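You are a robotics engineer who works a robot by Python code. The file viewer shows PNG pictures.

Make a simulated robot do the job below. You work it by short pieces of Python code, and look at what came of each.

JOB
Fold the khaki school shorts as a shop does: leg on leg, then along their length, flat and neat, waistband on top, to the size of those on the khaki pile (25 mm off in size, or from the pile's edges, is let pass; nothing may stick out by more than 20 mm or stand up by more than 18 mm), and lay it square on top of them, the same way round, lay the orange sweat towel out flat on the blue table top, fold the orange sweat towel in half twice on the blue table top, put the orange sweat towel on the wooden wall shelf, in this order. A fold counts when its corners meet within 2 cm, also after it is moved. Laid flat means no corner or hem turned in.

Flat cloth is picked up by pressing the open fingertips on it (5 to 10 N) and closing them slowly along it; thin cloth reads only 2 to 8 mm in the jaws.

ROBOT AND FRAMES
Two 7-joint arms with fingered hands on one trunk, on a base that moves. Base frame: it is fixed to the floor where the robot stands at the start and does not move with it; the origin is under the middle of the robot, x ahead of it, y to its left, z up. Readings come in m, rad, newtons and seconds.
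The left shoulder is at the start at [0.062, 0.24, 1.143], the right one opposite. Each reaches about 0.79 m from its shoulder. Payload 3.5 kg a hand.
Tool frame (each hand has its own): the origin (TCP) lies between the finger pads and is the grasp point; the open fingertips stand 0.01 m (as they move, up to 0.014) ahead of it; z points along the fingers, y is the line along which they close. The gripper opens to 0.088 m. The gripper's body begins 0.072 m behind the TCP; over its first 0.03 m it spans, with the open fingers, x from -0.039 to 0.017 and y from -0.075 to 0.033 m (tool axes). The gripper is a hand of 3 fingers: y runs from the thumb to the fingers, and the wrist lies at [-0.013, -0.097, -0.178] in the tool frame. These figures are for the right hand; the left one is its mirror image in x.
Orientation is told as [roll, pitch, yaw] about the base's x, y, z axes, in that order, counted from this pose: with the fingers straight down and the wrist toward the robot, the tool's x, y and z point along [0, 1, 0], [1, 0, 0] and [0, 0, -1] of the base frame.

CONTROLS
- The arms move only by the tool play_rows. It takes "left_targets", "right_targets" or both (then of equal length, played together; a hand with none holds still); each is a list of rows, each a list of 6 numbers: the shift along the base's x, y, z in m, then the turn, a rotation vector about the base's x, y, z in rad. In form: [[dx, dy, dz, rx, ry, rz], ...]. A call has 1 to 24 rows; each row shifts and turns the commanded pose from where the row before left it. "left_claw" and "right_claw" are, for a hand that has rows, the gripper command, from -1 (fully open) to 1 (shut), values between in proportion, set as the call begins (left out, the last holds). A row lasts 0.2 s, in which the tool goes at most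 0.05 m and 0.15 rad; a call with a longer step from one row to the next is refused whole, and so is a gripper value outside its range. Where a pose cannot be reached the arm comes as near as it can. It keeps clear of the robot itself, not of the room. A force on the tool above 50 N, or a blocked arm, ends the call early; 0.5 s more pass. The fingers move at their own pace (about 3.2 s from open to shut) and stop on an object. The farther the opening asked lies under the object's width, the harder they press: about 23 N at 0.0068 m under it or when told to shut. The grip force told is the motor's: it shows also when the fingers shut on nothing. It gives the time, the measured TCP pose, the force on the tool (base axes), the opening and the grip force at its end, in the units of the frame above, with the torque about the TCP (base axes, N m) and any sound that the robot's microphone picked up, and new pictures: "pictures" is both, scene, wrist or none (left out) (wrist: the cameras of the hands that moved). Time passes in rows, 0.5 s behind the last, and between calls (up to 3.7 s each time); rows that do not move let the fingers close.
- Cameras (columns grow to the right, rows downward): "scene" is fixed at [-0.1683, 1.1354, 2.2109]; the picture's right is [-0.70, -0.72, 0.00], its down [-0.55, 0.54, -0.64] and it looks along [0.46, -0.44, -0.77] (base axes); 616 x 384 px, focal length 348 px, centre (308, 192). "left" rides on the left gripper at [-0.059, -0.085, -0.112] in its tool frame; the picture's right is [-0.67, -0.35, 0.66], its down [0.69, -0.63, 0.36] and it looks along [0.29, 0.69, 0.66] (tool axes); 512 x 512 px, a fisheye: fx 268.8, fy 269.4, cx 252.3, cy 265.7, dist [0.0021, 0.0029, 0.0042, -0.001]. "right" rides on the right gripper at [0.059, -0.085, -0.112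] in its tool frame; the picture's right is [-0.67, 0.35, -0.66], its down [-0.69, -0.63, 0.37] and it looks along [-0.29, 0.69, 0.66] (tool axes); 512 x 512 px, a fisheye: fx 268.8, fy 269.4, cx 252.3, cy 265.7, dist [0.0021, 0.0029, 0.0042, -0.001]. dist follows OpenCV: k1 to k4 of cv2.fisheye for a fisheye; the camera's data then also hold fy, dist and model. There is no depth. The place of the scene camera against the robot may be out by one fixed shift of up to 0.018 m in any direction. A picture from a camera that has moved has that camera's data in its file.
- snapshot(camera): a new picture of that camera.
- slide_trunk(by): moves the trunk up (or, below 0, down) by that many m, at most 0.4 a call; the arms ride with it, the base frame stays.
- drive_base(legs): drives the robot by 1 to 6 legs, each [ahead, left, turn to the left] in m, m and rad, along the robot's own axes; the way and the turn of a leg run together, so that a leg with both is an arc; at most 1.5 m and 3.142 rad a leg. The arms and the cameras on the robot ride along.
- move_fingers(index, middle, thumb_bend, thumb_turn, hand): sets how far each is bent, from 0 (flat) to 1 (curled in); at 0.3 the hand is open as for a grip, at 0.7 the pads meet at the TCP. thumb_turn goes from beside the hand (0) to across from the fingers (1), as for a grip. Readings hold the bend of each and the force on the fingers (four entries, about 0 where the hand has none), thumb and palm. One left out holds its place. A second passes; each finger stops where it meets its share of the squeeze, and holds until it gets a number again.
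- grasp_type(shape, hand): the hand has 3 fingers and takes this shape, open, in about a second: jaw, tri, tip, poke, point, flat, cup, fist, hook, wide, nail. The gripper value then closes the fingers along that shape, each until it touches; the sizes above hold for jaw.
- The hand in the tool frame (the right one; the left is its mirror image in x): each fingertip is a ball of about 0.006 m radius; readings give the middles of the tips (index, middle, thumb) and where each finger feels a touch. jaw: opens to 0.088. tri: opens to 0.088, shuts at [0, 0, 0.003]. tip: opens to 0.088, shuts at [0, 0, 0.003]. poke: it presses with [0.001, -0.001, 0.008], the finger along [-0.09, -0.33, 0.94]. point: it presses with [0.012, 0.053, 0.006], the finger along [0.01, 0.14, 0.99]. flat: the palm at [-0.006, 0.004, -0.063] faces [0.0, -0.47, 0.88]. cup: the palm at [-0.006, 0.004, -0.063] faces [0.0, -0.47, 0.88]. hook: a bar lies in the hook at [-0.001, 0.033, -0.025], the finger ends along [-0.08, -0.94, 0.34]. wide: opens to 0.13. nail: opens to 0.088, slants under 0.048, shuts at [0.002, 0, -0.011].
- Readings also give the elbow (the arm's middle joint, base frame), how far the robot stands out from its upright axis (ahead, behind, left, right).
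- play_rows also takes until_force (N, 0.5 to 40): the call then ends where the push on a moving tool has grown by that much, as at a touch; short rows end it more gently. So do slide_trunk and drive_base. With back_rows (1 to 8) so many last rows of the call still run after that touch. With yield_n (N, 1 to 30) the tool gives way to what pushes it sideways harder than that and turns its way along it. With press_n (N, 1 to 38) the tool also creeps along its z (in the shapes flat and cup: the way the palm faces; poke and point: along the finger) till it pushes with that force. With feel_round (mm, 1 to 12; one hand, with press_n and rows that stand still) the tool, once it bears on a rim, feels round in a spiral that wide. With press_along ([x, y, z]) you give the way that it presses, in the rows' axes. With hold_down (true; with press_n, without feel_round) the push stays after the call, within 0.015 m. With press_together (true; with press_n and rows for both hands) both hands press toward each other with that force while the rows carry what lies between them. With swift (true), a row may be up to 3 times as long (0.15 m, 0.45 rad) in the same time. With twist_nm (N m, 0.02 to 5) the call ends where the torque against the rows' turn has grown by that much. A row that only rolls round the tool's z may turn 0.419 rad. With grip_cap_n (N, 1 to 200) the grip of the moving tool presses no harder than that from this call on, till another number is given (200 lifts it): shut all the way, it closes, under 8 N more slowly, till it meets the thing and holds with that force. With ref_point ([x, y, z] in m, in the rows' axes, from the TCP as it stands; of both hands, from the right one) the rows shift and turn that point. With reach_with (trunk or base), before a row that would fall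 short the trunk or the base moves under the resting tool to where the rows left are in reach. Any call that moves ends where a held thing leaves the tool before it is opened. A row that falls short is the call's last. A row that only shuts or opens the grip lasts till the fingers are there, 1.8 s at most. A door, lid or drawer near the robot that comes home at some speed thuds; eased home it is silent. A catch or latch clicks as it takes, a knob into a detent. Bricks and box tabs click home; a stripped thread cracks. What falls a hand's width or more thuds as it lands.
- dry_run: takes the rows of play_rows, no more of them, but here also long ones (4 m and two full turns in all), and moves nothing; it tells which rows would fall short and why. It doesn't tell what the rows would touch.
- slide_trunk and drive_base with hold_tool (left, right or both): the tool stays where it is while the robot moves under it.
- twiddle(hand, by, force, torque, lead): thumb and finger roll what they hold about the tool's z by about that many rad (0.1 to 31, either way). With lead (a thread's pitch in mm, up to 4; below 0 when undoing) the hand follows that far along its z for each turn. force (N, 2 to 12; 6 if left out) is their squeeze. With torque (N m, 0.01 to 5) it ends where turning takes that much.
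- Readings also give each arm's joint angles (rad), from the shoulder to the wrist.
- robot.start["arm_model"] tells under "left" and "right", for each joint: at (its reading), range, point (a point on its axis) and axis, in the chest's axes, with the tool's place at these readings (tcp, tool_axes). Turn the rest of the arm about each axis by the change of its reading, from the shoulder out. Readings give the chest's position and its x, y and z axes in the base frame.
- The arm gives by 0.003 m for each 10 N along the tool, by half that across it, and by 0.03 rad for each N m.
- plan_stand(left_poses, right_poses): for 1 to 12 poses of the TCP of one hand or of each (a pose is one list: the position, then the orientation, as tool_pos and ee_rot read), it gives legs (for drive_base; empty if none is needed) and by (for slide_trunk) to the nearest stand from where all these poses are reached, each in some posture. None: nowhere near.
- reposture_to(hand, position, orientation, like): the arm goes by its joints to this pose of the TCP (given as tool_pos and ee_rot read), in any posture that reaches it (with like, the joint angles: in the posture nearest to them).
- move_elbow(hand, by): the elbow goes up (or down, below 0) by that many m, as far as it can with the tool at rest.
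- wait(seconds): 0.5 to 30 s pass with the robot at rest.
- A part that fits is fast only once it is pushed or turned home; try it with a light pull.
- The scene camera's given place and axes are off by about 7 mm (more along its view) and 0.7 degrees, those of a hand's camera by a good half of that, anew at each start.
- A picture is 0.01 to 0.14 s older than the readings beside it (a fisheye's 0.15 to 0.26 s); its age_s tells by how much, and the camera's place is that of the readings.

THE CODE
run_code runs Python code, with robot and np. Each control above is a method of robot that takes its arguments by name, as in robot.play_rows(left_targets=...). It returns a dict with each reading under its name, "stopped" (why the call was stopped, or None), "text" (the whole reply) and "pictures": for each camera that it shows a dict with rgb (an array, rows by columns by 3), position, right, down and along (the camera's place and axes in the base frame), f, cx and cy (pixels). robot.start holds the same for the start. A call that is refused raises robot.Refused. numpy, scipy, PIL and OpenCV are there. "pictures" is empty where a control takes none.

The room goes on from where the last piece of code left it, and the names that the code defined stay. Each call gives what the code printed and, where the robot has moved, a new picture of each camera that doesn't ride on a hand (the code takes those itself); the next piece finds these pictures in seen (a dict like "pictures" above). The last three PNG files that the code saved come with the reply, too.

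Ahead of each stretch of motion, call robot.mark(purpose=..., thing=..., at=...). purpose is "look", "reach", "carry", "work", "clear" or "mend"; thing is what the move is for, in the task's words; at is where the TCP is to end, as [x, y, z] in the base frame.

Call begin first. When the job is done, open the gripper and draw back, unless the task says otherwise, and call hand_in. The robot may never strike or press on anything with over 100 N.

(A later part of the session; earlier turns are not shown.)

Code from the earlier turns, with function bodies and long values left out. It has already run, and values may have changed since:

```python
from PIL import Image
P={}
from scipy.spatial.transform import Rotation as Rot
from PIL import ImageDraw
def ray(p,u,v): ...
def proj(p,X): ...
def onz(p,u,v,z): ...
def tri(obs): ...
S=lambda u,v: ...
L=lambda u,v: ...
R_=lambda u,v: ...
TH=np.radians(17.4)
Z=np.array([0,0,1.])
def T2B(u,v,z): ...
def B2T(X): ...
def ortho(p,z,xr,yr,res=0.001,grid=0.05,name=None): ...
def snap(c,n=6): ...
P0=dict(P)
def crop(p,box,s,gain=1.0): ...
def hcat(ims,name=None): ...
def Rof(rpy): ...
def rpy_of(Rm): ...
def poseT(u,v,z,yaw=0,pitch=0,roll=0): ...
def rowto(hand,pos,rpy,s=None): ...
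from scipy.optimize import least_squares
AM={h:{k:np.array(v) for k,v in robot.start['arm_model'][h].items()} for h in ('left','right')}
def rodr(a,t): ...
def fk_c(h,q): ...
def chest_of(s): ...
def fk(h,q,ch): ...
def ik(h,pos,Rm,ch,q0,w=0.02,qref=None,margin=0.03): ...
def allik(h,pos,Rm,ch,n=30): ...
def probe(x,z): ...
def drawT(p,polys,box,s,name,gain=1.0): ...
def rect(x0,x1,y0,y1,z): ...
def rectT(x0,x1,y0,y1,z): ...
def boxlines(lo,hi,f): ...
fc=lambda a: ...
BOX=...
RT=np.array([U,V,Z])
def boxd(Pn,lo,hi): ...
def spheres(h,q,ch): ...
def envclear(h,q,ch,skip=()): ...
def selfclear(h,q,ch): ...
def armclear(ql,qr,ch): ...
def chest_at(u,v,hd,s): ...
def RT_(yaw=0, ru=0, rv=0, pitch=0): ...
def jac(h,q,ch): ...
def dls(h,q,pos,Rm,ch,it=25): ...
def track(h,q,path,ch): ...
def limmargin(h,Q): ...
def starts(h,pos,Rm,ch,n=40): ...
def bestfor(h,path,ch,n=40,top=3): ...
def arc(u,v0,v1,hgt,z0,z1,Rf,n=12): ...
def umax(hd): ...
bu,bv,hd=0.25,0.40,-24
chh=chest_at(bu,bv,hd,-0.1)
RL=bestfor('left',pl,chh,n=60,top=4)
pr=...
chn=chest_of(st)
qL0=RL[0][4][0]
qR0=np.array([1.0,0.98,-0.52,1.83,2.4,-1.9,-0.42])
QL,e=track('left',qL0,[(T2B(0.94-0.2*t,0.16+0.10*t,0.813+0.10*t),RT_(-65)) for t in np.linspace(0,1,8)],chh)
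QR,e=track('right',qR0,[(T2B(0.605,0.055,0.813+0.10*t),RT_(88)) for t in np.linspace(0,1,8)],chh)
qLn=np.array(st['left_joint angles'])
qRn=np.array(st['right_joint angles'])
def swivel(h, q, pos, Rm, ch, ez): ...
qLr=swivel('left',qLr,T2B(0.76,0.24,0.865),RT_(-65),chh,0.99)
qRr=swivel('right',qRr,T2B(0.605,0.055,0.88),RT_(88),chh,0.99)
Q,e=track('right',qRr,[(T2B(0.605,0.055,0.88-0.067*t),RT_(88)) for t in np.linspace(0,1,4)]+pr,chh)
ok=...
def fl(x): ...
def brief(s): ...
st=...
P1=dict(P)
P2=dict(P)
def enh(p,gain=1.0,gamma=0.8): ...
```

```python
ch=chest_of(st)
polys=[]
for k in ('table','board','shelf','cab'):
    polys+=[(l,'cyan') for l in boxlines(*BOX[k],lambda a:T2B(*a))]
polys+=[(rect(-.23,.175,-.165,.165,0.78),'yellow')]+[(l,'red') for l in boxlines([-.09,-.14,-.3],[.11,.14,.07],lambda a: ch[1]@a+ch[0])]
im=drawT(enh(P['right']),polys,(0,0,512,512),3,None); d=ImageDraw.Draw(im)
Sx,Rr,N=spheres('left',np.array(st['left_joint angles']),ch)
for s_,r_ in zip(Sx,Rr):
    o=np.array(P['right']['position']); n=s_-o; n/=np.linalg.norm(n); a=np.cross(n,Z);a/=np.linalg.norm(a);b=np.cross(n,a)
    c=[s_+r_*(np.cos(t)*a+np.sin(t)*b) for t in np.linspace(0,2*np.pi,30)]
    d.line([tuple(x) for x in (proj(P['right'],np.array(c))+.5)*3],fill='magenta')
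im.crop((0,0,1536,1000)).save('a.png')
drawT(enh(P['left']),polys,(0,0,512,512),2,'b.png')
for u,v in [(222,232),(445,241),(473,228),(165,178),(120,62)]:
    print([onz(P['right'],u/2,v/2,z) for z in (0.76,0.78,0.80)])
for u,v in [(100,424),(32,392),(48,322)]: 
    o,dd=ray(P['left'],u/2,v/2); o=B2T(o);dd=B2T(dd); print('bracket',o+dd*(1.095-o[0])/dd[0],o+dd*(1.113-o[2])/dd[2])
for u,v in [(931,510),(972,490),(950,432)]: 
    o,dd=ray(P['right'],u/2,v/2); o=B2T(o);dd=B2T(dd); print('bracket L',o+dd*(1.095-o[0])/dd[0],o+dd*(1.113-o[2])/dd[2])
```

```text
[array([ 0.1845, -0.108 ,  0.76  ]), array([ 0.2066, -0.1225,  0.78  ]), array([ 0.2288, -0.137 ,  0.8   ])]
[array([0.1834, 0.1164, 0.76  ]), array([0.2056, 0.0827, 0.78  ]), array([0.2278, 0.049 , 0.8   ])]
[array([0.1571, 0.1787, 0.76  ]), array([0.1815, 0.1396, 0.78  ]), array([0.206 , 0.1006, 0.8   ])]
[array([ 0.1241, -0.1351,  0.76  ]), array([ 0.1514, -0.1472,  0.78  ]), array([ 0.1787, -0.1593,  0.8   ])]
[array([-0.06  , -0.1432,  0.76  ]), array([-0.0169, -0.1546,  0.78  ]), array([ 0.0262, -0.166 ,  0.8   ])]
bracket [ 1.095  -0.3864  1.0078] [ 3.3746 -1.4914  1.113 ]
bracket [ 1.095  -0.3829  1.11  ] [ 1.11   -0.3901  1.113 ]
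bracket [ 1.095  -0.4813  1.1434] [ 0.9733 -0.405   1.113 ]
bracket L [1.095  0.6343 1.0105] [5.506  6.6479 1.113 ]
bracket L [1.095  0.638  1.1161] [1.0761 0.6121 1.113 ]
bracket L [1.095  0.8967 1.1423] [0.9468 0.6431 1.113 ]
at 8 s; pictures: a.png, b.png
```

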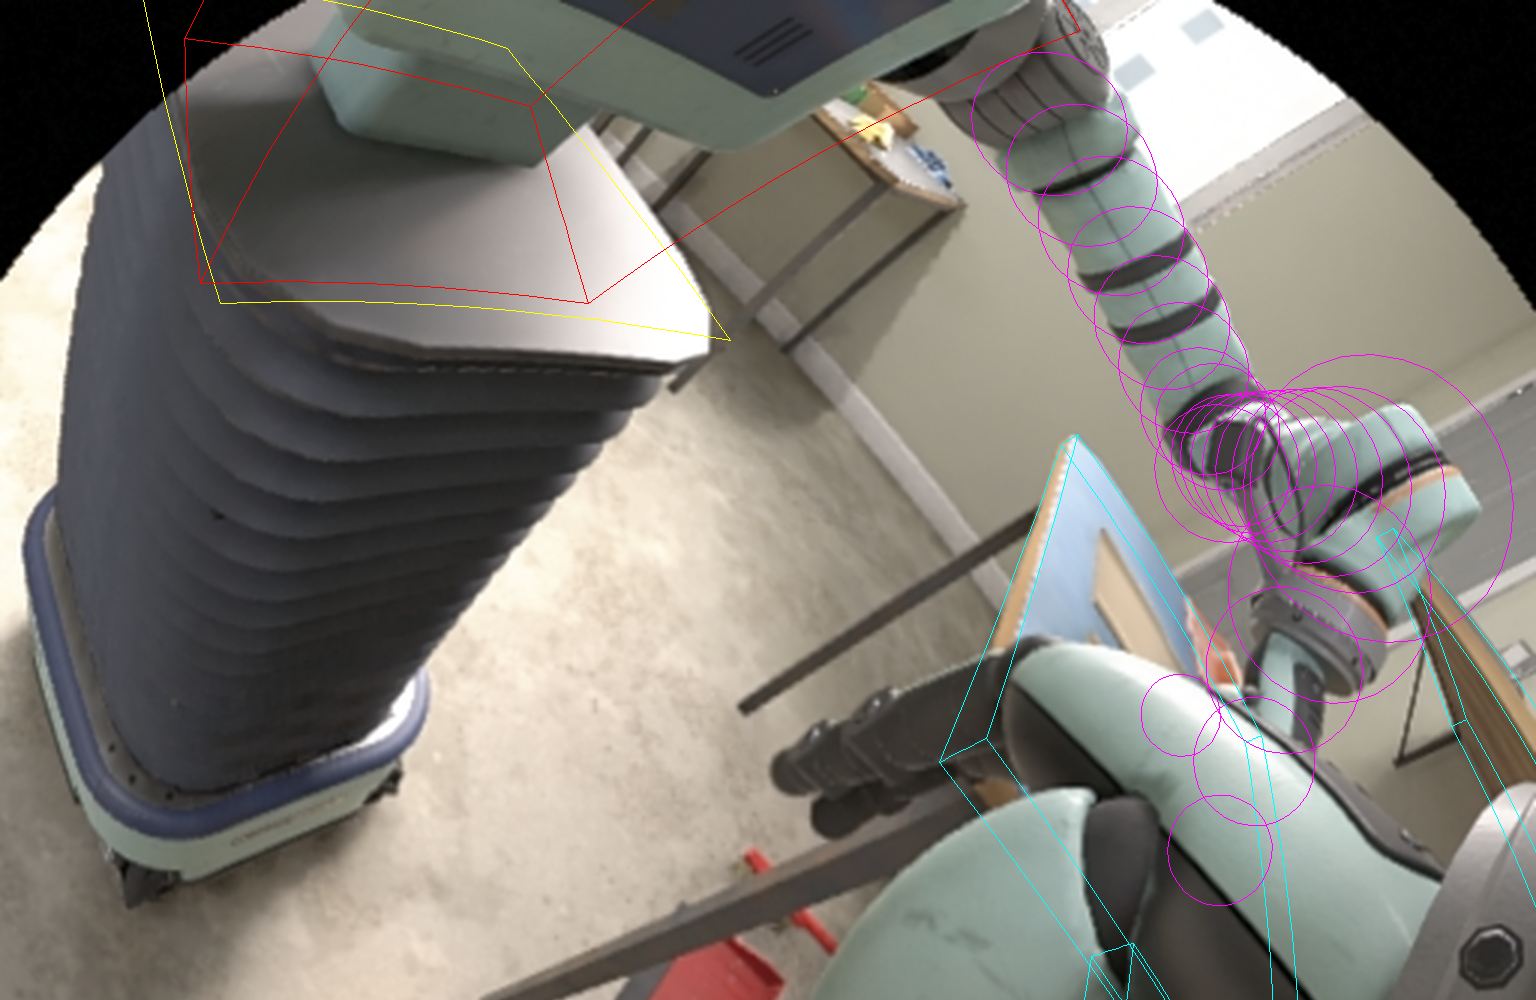

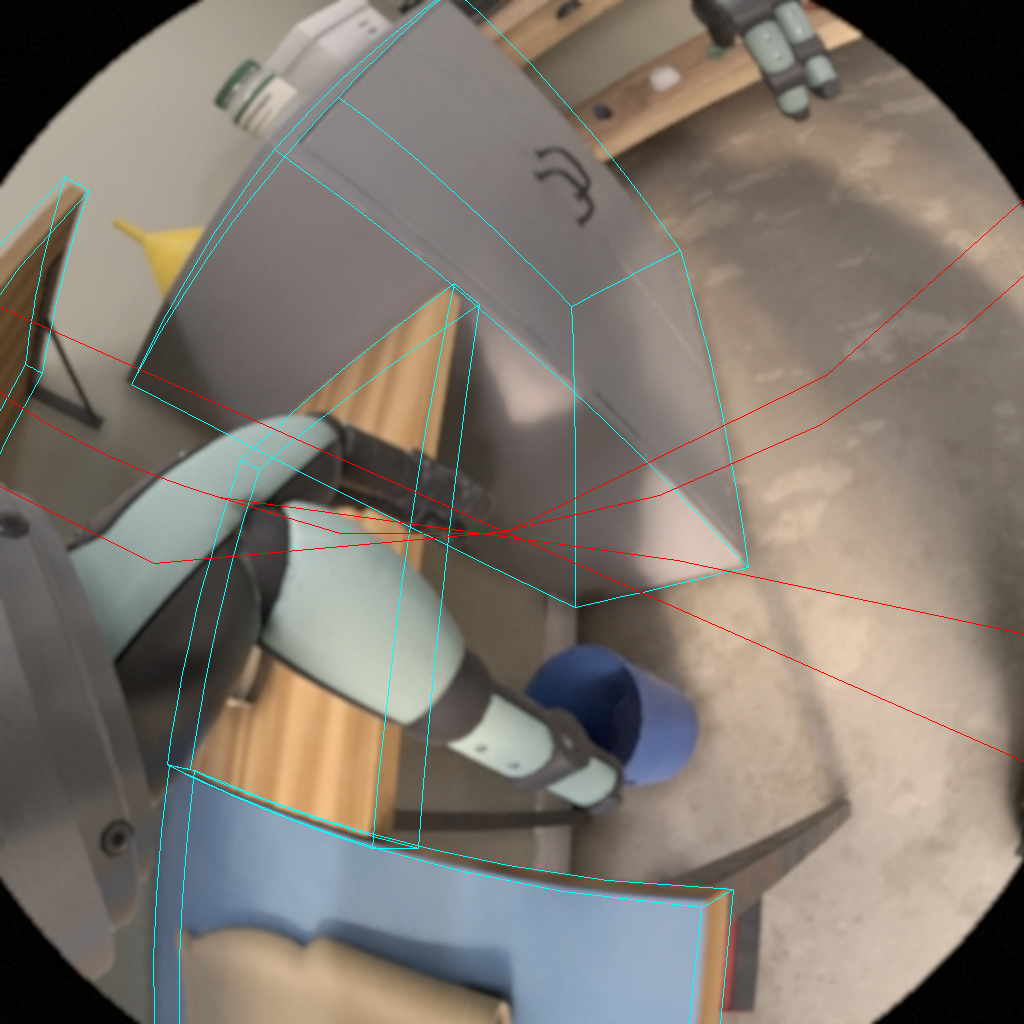

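```python
def leg_to(u,v,hd,s=None):
    s=s or st; x,y,th=s['robot x, y, heading']; tg=T2B(u,v,0); dth=TH+np.radians(hd)-th
    d=Rot.from_euler('z',-th).apply(tg-np.array([x,y,0]))
    k=1 if abs(dth)<1e-4 else (dth/2)/np.sin(dth/2)
    d=Rot.from_euler('z',-dth/2).apply(d)*k
    return [float(d[0]),float(d[1]),float(dth)]
def base(s=None):
    s=s or st; x,y,th=s['robot x, y, heading']; b=B2T([x,y,0]); return round(b[0],4),round(b[1],4),round(np.degrees(th-TH),2)
robot.mark(purpose='reach',thing='khaki school shorts',at=fl(T2B(0.94,0.16,0.813)))
lg=leg_to(0.245,0.39,-24); print(lg)
st=robot.drive_base(legs=[lg]); brief(st); print(base(),st['stands out'])
for c in P: P[c]=snap(c,6)
P3=dict(P)
crop(enh(P['left']),(0,0,512,512),2).save('a.png'); crop(enh(P['right']),(0,0,512,512),2).save('b.png')
```

```text
[0.09116024755184883, 0.4554699864150663, -0.1151917306316258]
t 11.3 stopped None
left T [0.7548 0.2297 0.8648] rot [0.0, -0.003, -0.831] F [1.0, -0.4, 1.3] open 0.0876 grip 0.1 ff [0.0, 0.0, 0.0, 0.0, 0.0, 0.0] q [1.426, 0.955, -0.932, 2.032, 1.52, -1.461, 1.079] (0.026, 'wrist-shelf')
right T [0.5988 0.0442 0.8804] rot [0.004, -0.002, 1.833] F [-1.0, -0.2, 0.6] open 0.0876 grip 0.1 ff [0.0, 0.0, 0.0, 0.0, 0.0, 0.0] q [1.223, 1.176, -0.672, 1.873, 2.587, -1.777, -0.452] (0.121, 'wrist-shelf')
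(np.float64(0.2428), np.float64(0.3958), np.float64(-24.05)) [0.59, 0.24, 0.47, 0.53]
at 11 s; pictures: scene, a.png, b.png
```

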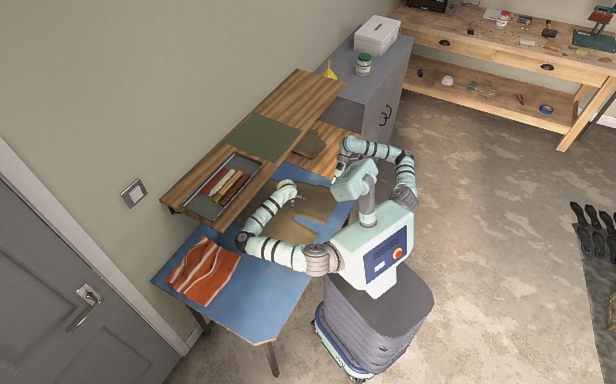

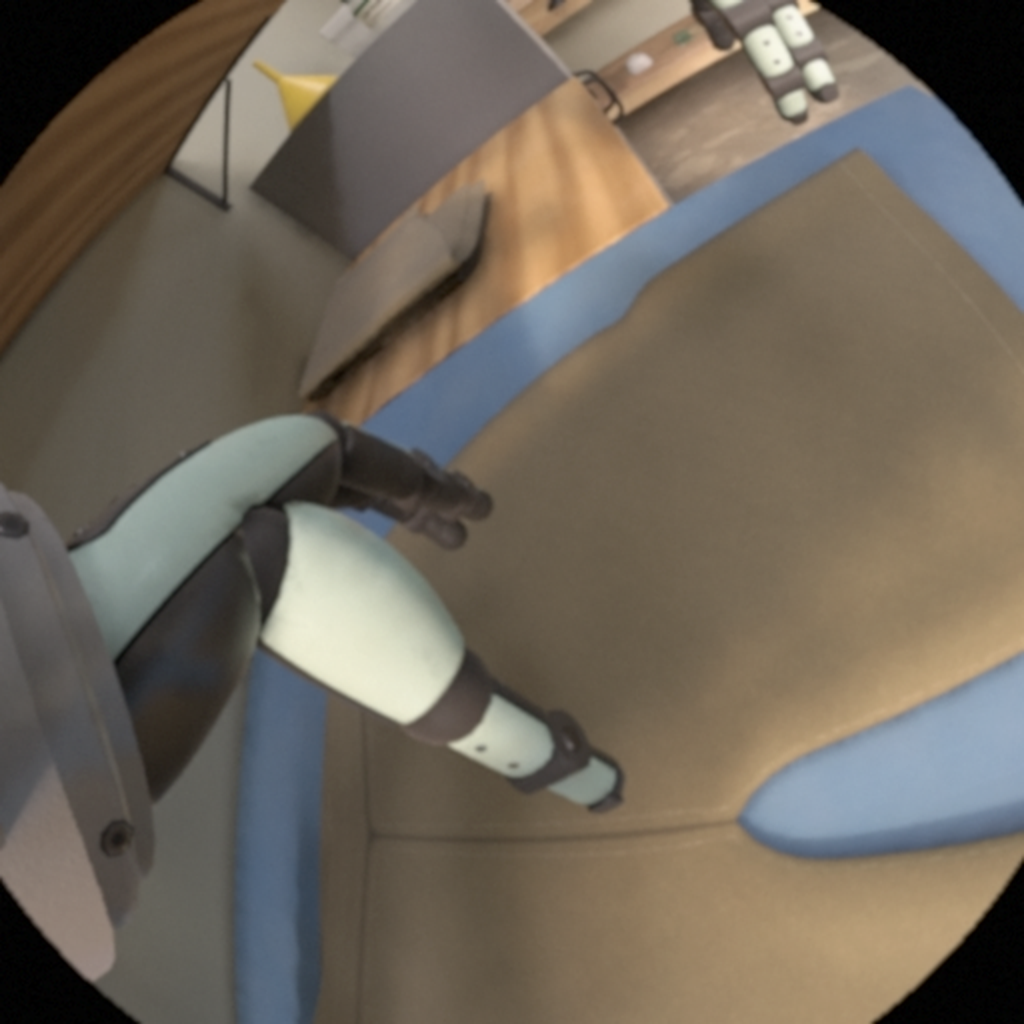

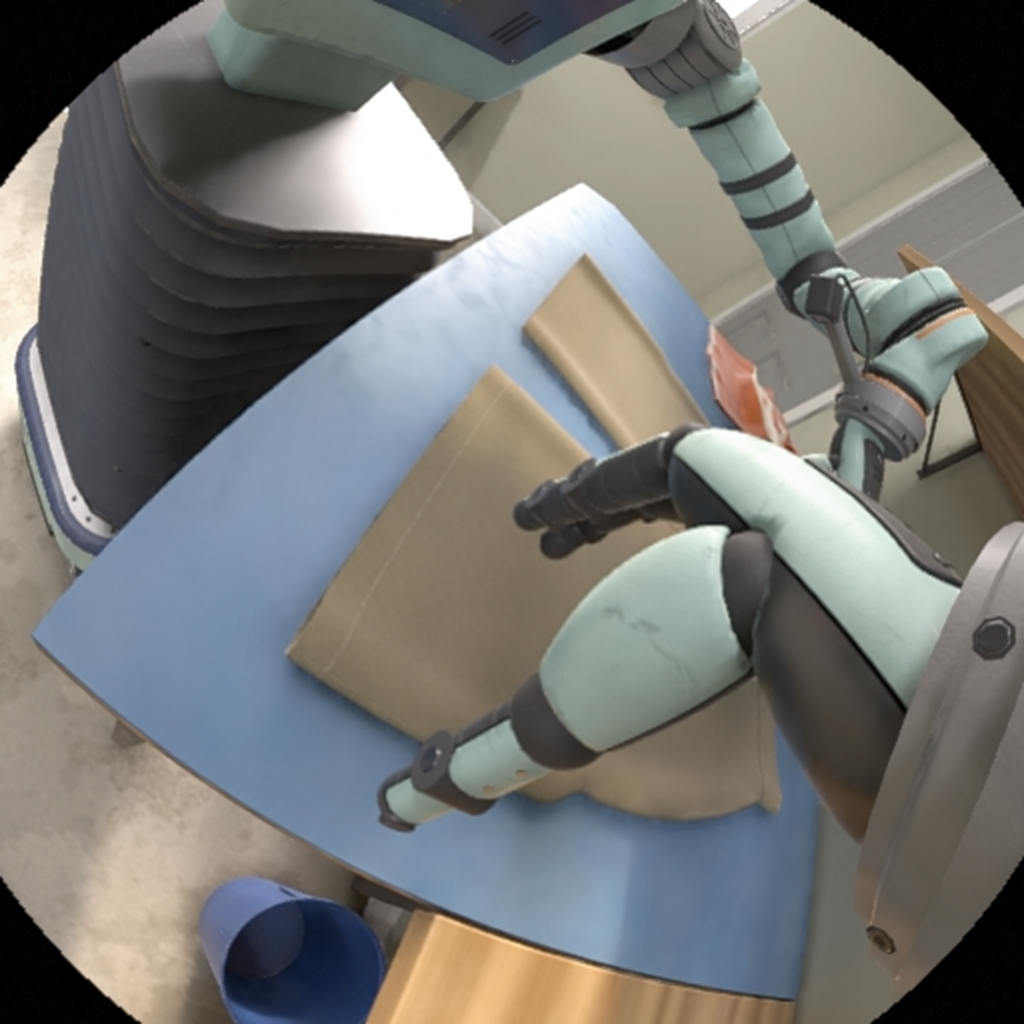

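```python
def H(Ps,c,u,v,s=2): return (Ps[c],(u+.5)/s-.5,(v+.5)/s-.5)
for k,o in {'table corner':[H(P3,'left',912,87),H(P3,'right',34,636),H(P2,'left',708,900),H(P0,'right',194,610),H(P0,'left',882,517)],
 'table corner now':[H(P3,'left',912,87),H(P3,'right',34,636)],
 'hem corner':[H(P3,'left',861,149),H(P3,'right',286,653)],
 'hip notch':[H(P3,'left',622,320),H(P3,'right',582,793)],
 'crotch':[H(P3,'left',739,820),H(P0,'right',86,374),H(P0,'left',626,642)],
 'waist corner':[H(P3,'right',779,812),H(P2,'left',178,930),H(P0,'right',242,326),H(P0,'left',576,488)],
 'waist seam':[H(P3,'left',372,835),H(P0,'right',153,301)],
 'board corner':[H(P3,'left',671,205),H(P3,'right',418,910),H(P2,'left',376,836)],
 }.items():
    X,e=tri(o); print(k,B2T(X),np.round(e,4))
hcat([ortho(enh(P3['left']),0.808,(0.45,1.1),(-0.05,0.6)),ortho(enh(P3['right']),0.808,(0.45,1.1),(-0.05,0.6))],'a.png')
hcat([crop(enh(P3['right']),(120,280,200,360),8),crop(enh(P3['right']),(340,360,420,440),8),crop(enh(P2['left']),(200,450,280,512),8)],'b.png')
```

```text
table corner [ 0.4944 -0.0207  0.8016] [0.0013 0.0035 0.0025 0.0049 0.0011]
table corner now [ 0.4934 -0.0236  0.8009] [0.0013 0.0013]
hem corner [0.565  0.0289 0.8111] [0.0019 0.0019]
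hip notch [0.725 0.056 0.807] [0.0009 0.0009]
crotch [0.7107 0.2886 0.8228] [0.0029 0.0031 0.0034]
waist corner [0.9614 0.1361 0.8133] [0.0036 0.0016 0.005  0.004 ]
waist seam [0.8994 0.2921 0.8136] [0.0038 0.0038]
board corner [ 0.6689 -0.0273  0.8007] [0.0026 0.0031 0.0016]
at 11 s; pictures: a.png, b.png
```

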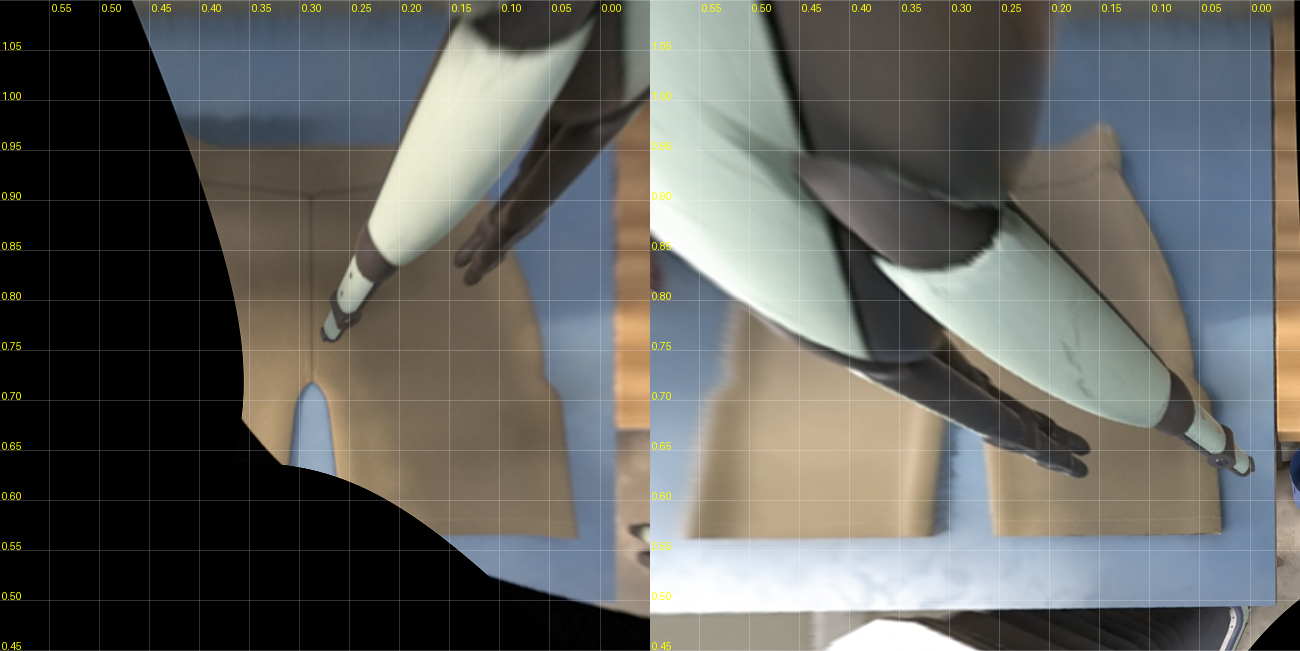

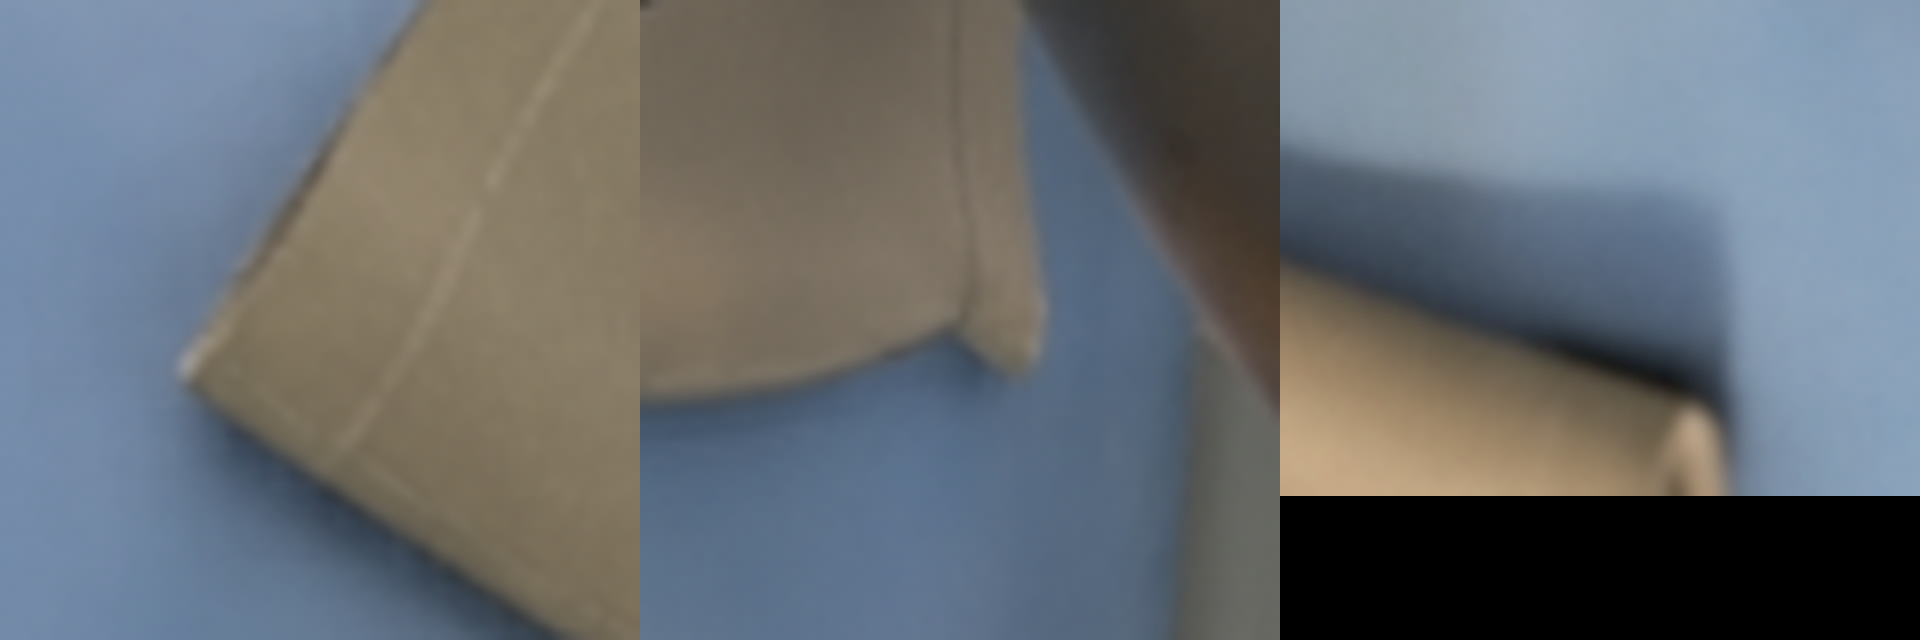

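```python
def tips(h,s=None):
    s=s or st; return np.array(s[h+'_tool_pos'])+np.array(s[h+'_fingertips'])@Rof(s[h+'_ee_rot']).T
def tipview(c,h,p,s,sc=8,half=22):
    ims=[]
    for X in tips(h,s):
        uv=proj(p,X); x0=int(uv[0])-half; y0=int(uv[1])-half
        im=crop(enh(p,1.0,0.6),(x0,y0,x0+2*half,y0+2*half),sc); d=ImageDraw.Draw(im)
        o=np.array(p['position']); n=X-o; n/=np.linalg.norm(n); a=np.cross(n,Z);a/=np.linalg.norm(a);b=np.cross(n,a)
        cc=[X+0.006*(np.cos(t)*a+np.sin(t)*b) for t in np.linspace(0,2*np.pi,30)]
        d.line([tuple(x) for x in (proj(p,np.array(cc))-[x0,y0]+.5)*sc],fill='lime'); d.text((2,2),'%s %.1f %.1f'%(c,uv[0],uv[1]),fill='yellow')
        ims.append(im)
    return hcat(ims)
def vcat(ims,name=None):
    W=max(i.width for i in ims);Hh=sum(i.height for i in ims); o=Image.new('RGB',(W,Hh)); y=0
    for i in ims: o.paste(i,(0,y)); y+=i.height
    if name:o.save(name)
    return o
vcat([tipview('left','left',P3['left'],st),tipview('right','right',P3['right'],st),tipview('left','right',P3['left'],st)],'a.png')
```

```text
at 11 s; pictures: a.png
```

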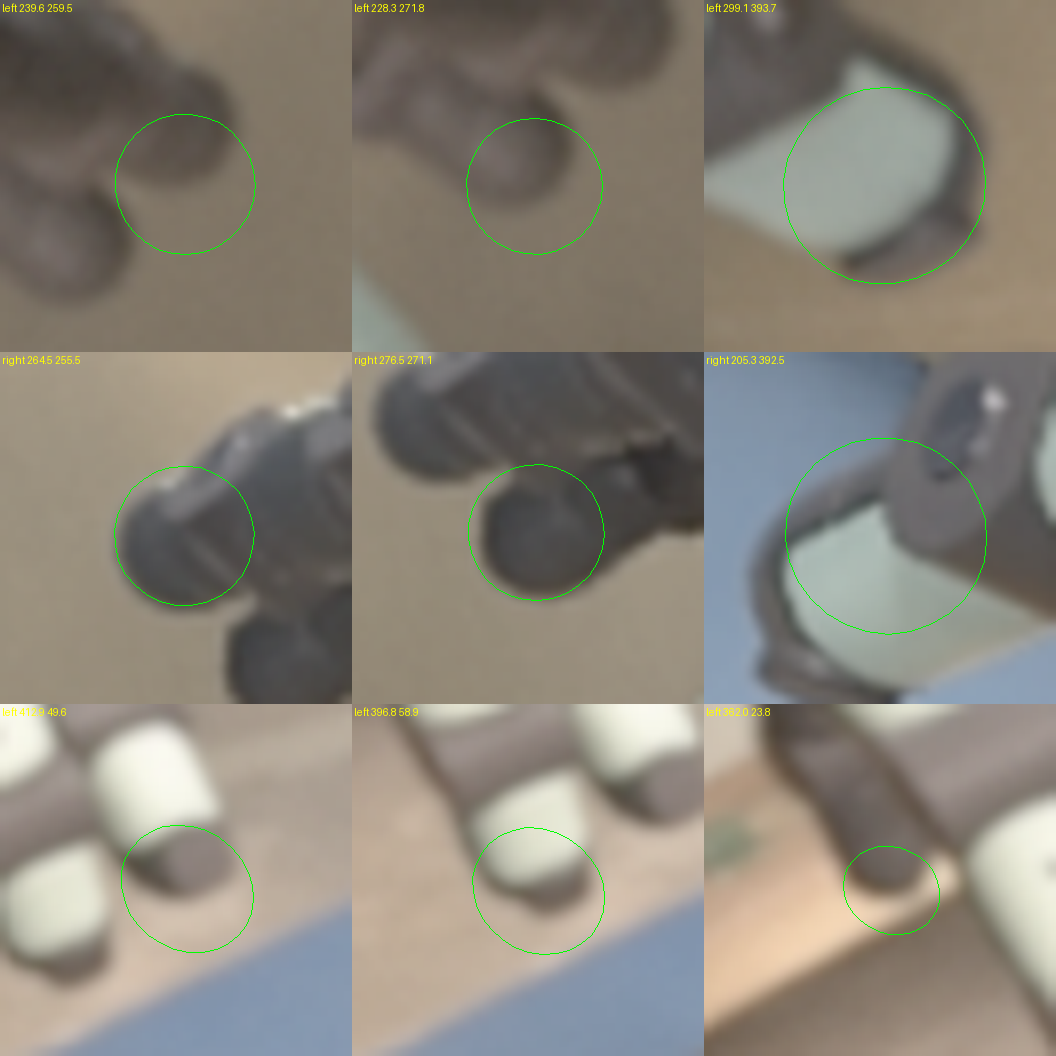

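```python
def S0(u,v): return (P0['scene'],130+(u+.5)/4-.5,50+(v+.5)/4-.5,'scene')
def O(Ps,c,u,v): return H(Ps,c,u,v)+(c,)
l0=lambda u,v:O(P0,'left',u,v); r0=lambda u,v:O(P0,'right',u,v); r1=lambda u,v:O(P1,'right',u,v)
l2=lambda u,v:O(P2,'left',u,v); r2=lambda u,v:O(P2,'right',u,v); l3=lambda u,v:O(P3,'left',u,v); r3=lambda u,v:O(P3,'right',u,v)
OBS={'tc':[S0(921,568),l0(882,517),r0(194,610),l2(708,900),l3(912,87),r3(34,636),r1(208,587)],
'hemRo':[S0(855,571),l0(815,525),r0(183,541),l3(861,149),r3(286,653),r1(197,505)],
'hemRi':[S0(779,696),l0(724,680),r0(49,465),r3(495,364),r1(39,414)],
'hemLi':[S0(752,735),l0(692,722),r0(10,442),r3(523,328)],
'hemLo':[S0(659,886),l0(590,852),r3(586,254)],
'crotch':[S0(657,668),l0(626,642),r0(86,374),l3(739,820),r1(91,314)],
'wseam':[S0(532,610),r0(153,301),l3(372,835),r1(171,235)],
'waistR':[r3(779,812),l2(178,930),r0(242,326),l0(576,488),r1(273,266)],
'mat1':[S0(690,321),l0(543,331),r0(341,270),r1(402,177)],
'mat2':[S0(497,251),l0(436,316),r0(408,195),r1(470,116)],
'mat3':[S0(577,452),r0(176,163),r1(201,55)],
'shelfb':[S0(668,73),l0(580,122),r0(608,354),r1(687,304)],
'boardL':[l3(671,205),r3(418,910),l2(376,836),r1(273,464)],
'boardR':[l0(868,255),r0(464,620),l2(452,288),l3(573,78),r1(523,599)],
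'tfar':[l0(578,398),r0(337,333),r1(383,278),l2(183,772),r3(797,999)],
'tnl':[S0(583,1157),l0(512,997),r3(583,183)],
'cabfoot':[l0(909,465),r0(313,681),r1(343,662),l2(742,562)],
'funnel':[S0(796,42),l0(671,61),l2(117,222),l3(257,64),r1(748,416)],
'bracket':[l2(100,424),l3(228,208)],
'cabtop':[l2(128,379),l3(251,187)],
}
CAL={c:np.zeros(6) for c in ('scene','left','right')}
def cal(p,c,x=None):
    x=CAL[c] if x is None else x
    A=np.array([p['right'],p['down'],p['along']]).T; A2=A@Rot.from_rotvec(x[3:]).as_matrix()
    q=dict(p); q['position']=np.array(p['position'])+A@x[:3]; q['right'],q['down'],q['along']=A2.T; return q
keys=list(OBS); X0=np.array([tri([o[:3] for o in OBS[k]])[0] for k in keys])
tipobs=[('left',tips('left')[0],(237.6,253.5)),('left',tips('left')[1],(225.8,267.5)),('left',tips('left')[2],(300.0,393.5)),
        ('right',tips('right')[0],(264.2,256.5)),('right',tips('right')[1],(277.3,271.5)),('right',tips('right')[2],(202.0,396.5)),
        ('left',tips('right')[0],(412.2,44.5)),('left',tips('right')[1],(397,54))]
cs=['scene','left','right']
def res(x):
    C={c:x[6*i:6*i+6] for i,c in enumerate(cs)}; db=x[18:21]; Xs=x[21:].reshape(-1,3); r=[]
    for k,X in zip(keys,Xs):
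        for p,u,v,c in OBS[k]:
            Xe=X
            if p is P3['left'] or p is P3['right']:
                b=T2B(0.24,0.39,0); Xe=Rot.from_euler('z',-db[2]).apply(X-b)+b-np.r_[db[:2],0]
            q=cal(p,c,C[c]); dist=np.linalg.norm(Xe-q['position'])
            r+=list((proj(q,Xe)-[u,v])/np.hypot(0.6,0.002*p['f']/dist))
    for c,X,uv in tipobs: r+=list((proj(cal(P3[c],c,C[c]),X)-uv)/2.0)
    r+=list(C['scene']/[.01,.01,.012,.01,.01,.01])+list(C['left']/[.003,.003,.004,.006,.006,.006])+list(C['right']/[.003,.003,.004,.006,.006,.006])+list(db/[.003,.003,.003])
    return np.array(r)
s=least_squares(res,np.r_[np.zeros(21),X0.ravel()],loss='soft_l1',x_scale=0.01)
print(np.sqrt(np.mean(s.fun**2)),s.x[:18].reshape(3,6),s.x[18:21])
for k,X in zip(keys,s.x[21:].reshape(-1,3)): print(k,B2T(X))
for i,c in enumerate(cs): CAL[c]=s.x[6*i:6*i+6]
def look(c,n=6): return cal(snap(c,n),c)
```

```text
0.7008364597256855 [[ 0.0012  0.0018  0.0051  0.0018 -0.001  -0.0032]
 [ 0.0007  0.0028  0.0025  0.0014 -0.0006  0.0019]
 [ 0.0008 -0.0007  0.0072 -0.0059 -0.0024 -0.0016]] [-0.0008  0.0006 -0.0022]
tc [ 0.4949 -0.0194  0.7983]
hemRo [0.5674 0.0329 0.8102]
hemRi [0.5666 0.2534 0.8069]
hemLi [0.5674 0.3191 0.8053]
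hemLo [0.5662 0.5417 0.8081]
crotch [0.7175 0.2898 0.8062]
wseam [0.9001 0.2896 0.809 ]
waistR [0.9577 0.134  0.8119]
mat1 [0.8052 0.037  1.1338]
mat2 [1.0814 0.0338 1.1302]
mat3 [0.8066 0.283  1.1329]
shelfb [ 1.0903 -0.4098  1.1353]
boardL [ 0.6691 -0.0246  0.7989]
boardR [ 0.6753 -0.4381  0.7983]
tfar [ 1.0926 -0.0175  0.7985]
tnl [0.4921 0.8206 0.7965]
cabfoot [ 0.6996 -0.4769 -0.0136]
funnel [ 0.9852 -0.5907  1.1236]
bracket [ 1.1014 -0.3893  1.0061]
cabtop [ 1.0981 -0.4646  0.9993]
at 11 s; pictures: none, as the robot has not moved
```

```python
from scipy.interpolate import PchipInterpolator, CubicSpline
from scipy.spatial.transform import RotationSpline, Slerp
ZT=0.80
BOX['table']=([0.492,-0.02,0.775],[1.1,0.885,0.80]); BOX['board']=([0.667,-0.44,0.775],[1.1,-0.02,0.80]); BOX['shelf']=([0.787,-0.412,1.11],[1.1,0.67,1.135])
BOX['brR']=([0.95,-0.40,1.0],[1.1,-0.375,1.11]); BOX['brL']=([0.95,0.625,1.0],[1.1,0.65,1.11])
def cur(h,s=None):
    s=s or st; return np.array(s[h+'_tool_pos']),Rof(s[h+'_ee_rot'])
def claw(o): return float(np.clip(1-2*o/0.088,-1,1))
def mkpath(h,wps,n,ts=None,ease=True):
    # smooth path from the present pose through the waypoints, n steps
    p0,Rc=cur(h); Pn=np.array([p0]+[w[0] for w in wps]); Rs=[Rc]+[w[1] for w in wps]
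    if ts is None:
        d=[np.linalg.norm(Pn[i+1]-Pn[i])+0.2*Rot.from_matrix(Rs[i+1]@Rs[i].T).magnitude()+1e-5 for i in range(len(wps))]
        ts=np.cumsum(d)/np.sum(d)
    ts=np.r_[0,ts]; s=np.linspace(0,1,n+1)[1:]
    if ease: s=0.45*s+0.55*(1-np.cos(np.pi*s))/2
    Pt=PchipInterpolator(ts,Pn@RT.T)(s)@RT; Rr=Slerp(ts,Rot.from_matrix(Rs))(np.clip(s,0,ts[-1])).as_matrix()
    return list(zip(Pt,Rr))
def rows_of(h,path,start=None):
    p,Rm=start or cur(h); out=[]
    for p1,R1 in path:
        out.append(fl(p1-p)+fl(Rot.from_matrix(R1@Rm.T).as_rotvec())); p,Rm=p1,R1
    return out
def check(paths,verbose=True):
    ch=chest_of(st); Qs={}; worst=9
    for h,pa in paths.items():
        Q,e=track(h,np.array(st[h+'_joint angles']),pa,ch); Qs[h]=Q
        ec=min(envclear(h,q,ch) for q in Q); sc=min(selfclear(h,q,ch) for q in Q); rw=np.array(rows_of(h,pa))
        worst=min(worst,ec[0])
        if verbose: print(h,'ikerr %.4f'%e,ec,sc,'lim %.2f'%limmargin(h,Q),'maxstep %.3f %.3f'%(np.linalg.norm(rw[:,:3],axis=1).max(),np.linalg.norm(rw[:,3:],axis=1).max()),'qend',np.round(Q[-1],2),'elbow',np.round(B2T(fk(h,Q[-1],ch)[2][3]),3))
    n=len(next(iter(Qs.values())))
    for h in ('left','right'):
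        if h not in Qs: Qs[h]=np.array([st[h+'_joint angles']]*n)
    if verbose: print('arms',min(armclear(a,b,ch) for a,b in zip(Qs['left'],Qs['right'])))
    t=robot.dry_run(**{h+'_targets':rows_of(h,pa)[:24] for h,pa in paths.items()})['text']
    if verbose: print('dry:',[l for l in t.split('\n') if 'fingertips' not in l])
    return worst,('every row is in reach' in t and 'fall short' not in t)
def play(paths,claws={},**kw):
    global st
    a={h+'_targets':rows_of(h,pa) for h,pa in paths.items()}
    a.update({h+'_claw':claw(o) for h,o in claws.items()}); a.update(kw)
    st=robot.play_rows(**a); brief(st); return st
def go(paths,claws={},minclear=0.008,**kw):
    w,ok=check(paths)
    if w<minclear or not ok: print('NOT MOVED'); return False
    play(paths,claws,**kw); return True
def views(name='a.png',cams=('left','right'),gamma=0.8,sc=2):
    for c in cams: P[c]=look(c,4)
    ims=[crop(enh(P[c],1,gamma),(0,0,512,512),sc) for c in cams]
    return hcat(ims,name)
RLp=RT_(-75,pitch=5); RRp=RT_(88,pitch=-5)
yl=RT_(-75)[:,1]; yr=RT_(88)[:,1]
# outer fingertip 0.013 outside the edge, tips 0.054 apart
pL=T2B(0.935,0.135-0.013,0.838)-yl*0.027
pR=T2B(0.600,0.036-0.013,0.838)+yr*0.027
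print(B2T(pL),B2T(pR))
paths={'left':mkpath('left',[(T2B(0.83,0.19,0.848),RT_(-70,pitch=0)),(pL,RLp)],10),'right':mkpath('right',[(pR,RRp)],10)}
check(paths)
```

```text
[0.928  0.1481 0.838 ] [0.6009 0.05   0.838 ]
left ikerr 0.0001 (0.014, 'wrist-shelf') (0.148, 'upper-trunk') lim 0.54 maxstep 0.025 0.029 qend [ 1.65  0.47 -0.87  0.72  1.77 -1.38  0.  ] elbow [0.732 0.447 1.001]
right ikerr 0.0001 (0.087, 'hand-table') (0.227, 'upper-trunk') lim 0.29 maxstep 0.006 0.011 qend [ 1.1   1.11 -0.65  1.83  2.52 -1.71 -0.57] elbow [ 0.341 -0.152  0.957]
arms (0.172, 'Lfing-Rfing')
dry: ['every row is in reach']
at 11 s; pictures: scene
```

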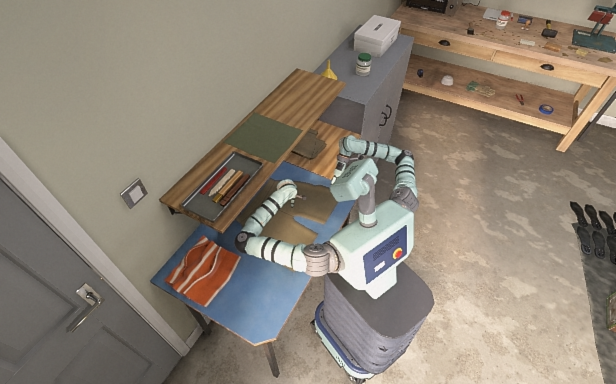

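```python
robot.mark(purpose='reach',thing='khaki school shorts, waistband and hem corners of one side',at=fl(pL))
play({h:p[:5] for h,p in paths.items()},{'left':0.042,'right':0.042})
print(B2T(st['left_elbow']),B2T(st['right_elbow']),st['left_fingertips'],st['chest position'])
check({h:p[5:] for h,p in paths.items()})
views('a.png')
```

```text
t 12.8 stopped None
left T [0.8394 0.1848 0.8467] rot [0.0, 0.007, -0.927] F [-0.3, -1.0, 1.1] open 0.0403 grip 0.2 ff [0.0, 0.0, 0.1, 0.0, 0.0, 0.1] q [1.456, 0.78, -0.911, 1.552, 1.595, -1.34, 0.588] (0.016, 'wrist-shelf')
right T [0.5988 0.0472 0.859 ] rot [-0.002, -0.044, 1.833] F [0.6, -0.6, 1.0] open 0.0406 grip 0.0 ff [0.0, 0.1, 0.0, 0.0, 0.0, 0.0] q [1.152, 1.152, -0.654, 1.868, 2.548, -1.733, -0.511] (0.11, 'hand-table')
  >> left joints allow a turn about the tool's z of: [1.396, -2.269]
  >> right joints allow a turn about the tool's z of: [2.618, -0.524]
[0.7465 0.5562 0.98  ] [ 0.3396 -0.1536  0.977 ] [[-0.0051, 0.0261, 0.0035], [0.0095, 0.0275, 0.0028], [-0.0006, -0.0264, 0.0017]] [0.177, 0.4423, 1.037]
left ikerr 0.0002 (0.02, 'wrist-shelf') (0.148, 'upper-trunk') lim 0.69 maxstep 0.026 0.030 qend [ 1.65  0.47 -0.87  0.72  1.77 -1.38  0.  ] elbow [0.732 0.446 1.002]
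right ikerr 0.0002 (0.087, 'hand-table') (0.227, 'upper-trunk') lim 0.32 maxstep 0.006 0.013 qend [ 1.1   1.11 -0.65  1.83  2.52 -1.71 -0.57] elbow [ 0.341 -0.152  0.957]
arms (0.199, 'Lcam-Rfing')
dry: ['every row is in reach']
at 13 s; pictures: scene
```

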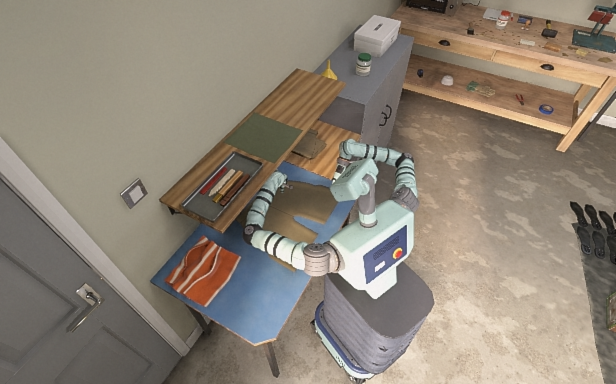

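```python
def views(cams=('left','right'),gamma=0.8,box=(0,0,512,512),sc=2):
    for c,n in zip(cams,'abc'):
        P[c]=look(c,4); crop(enh(P[c],1,gamma),box,sc).save(n+'.png')
play({h:p[5:] for h,p in paths.items()})
views()
hcat([ortho(enh(P['left']),0.81,(0.8,1.05),(0.05,0.3),res=0.0004,grid=0.02),ortho(enh(P['right']),0.81,(0.5,0.75),(-0.05,0.2),res=0.0004,grid=0.02)],'c.png')
print([B2T(t) for t in tips('left')],[B2T(t) for t in tips('right')])
```

```text
t 15.0 stopped None
left T [0.9285 0.1482 0.8383] rot [0.002, 0.089, -1.002] F [1.3, -1.3, 1.0] open 0.0415 grip 0.0 ff [0.1, 0.1, 0.1, 0.0, 0.0, 0.0] q [1.644, 0.471, -0.86, 0.745, 1.758, -1.386, 0.024] (0.017, 'wrist-shelf')
right T [0.601  0.0499 0.8384] rot [0.0, -0.085, 1.843] F [-0.4, 0.2, 0.8] open 0.0415 grip 0.0 ff [0.1, 0.1, 0.1, 0.1, 0.0, 0.0] q [1.1, 1.119, -0.648, 1.841, 2.529, -1.712, -0.572] (0.09, 'hand-table')
  >> left joints allow a turn about the tool's z of: [0.175, -1.571]
  >> right joints allow a turn about the tool's z of: [2.618, -0.524]
[array([0.9305, 0.1203, 0.8328]), array([0.9448, 0.1245, 0.8331]), array([0.9218, 0.1745, 0.8389])] [array([0.5966, 0.0773, 0.8377]), array([0.6114, 0.0772, 0.8375]), array([0.6004, 0.0223, 0.8319])]
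at 15 s; pictures: scene, a.png, b.png, c.png
```

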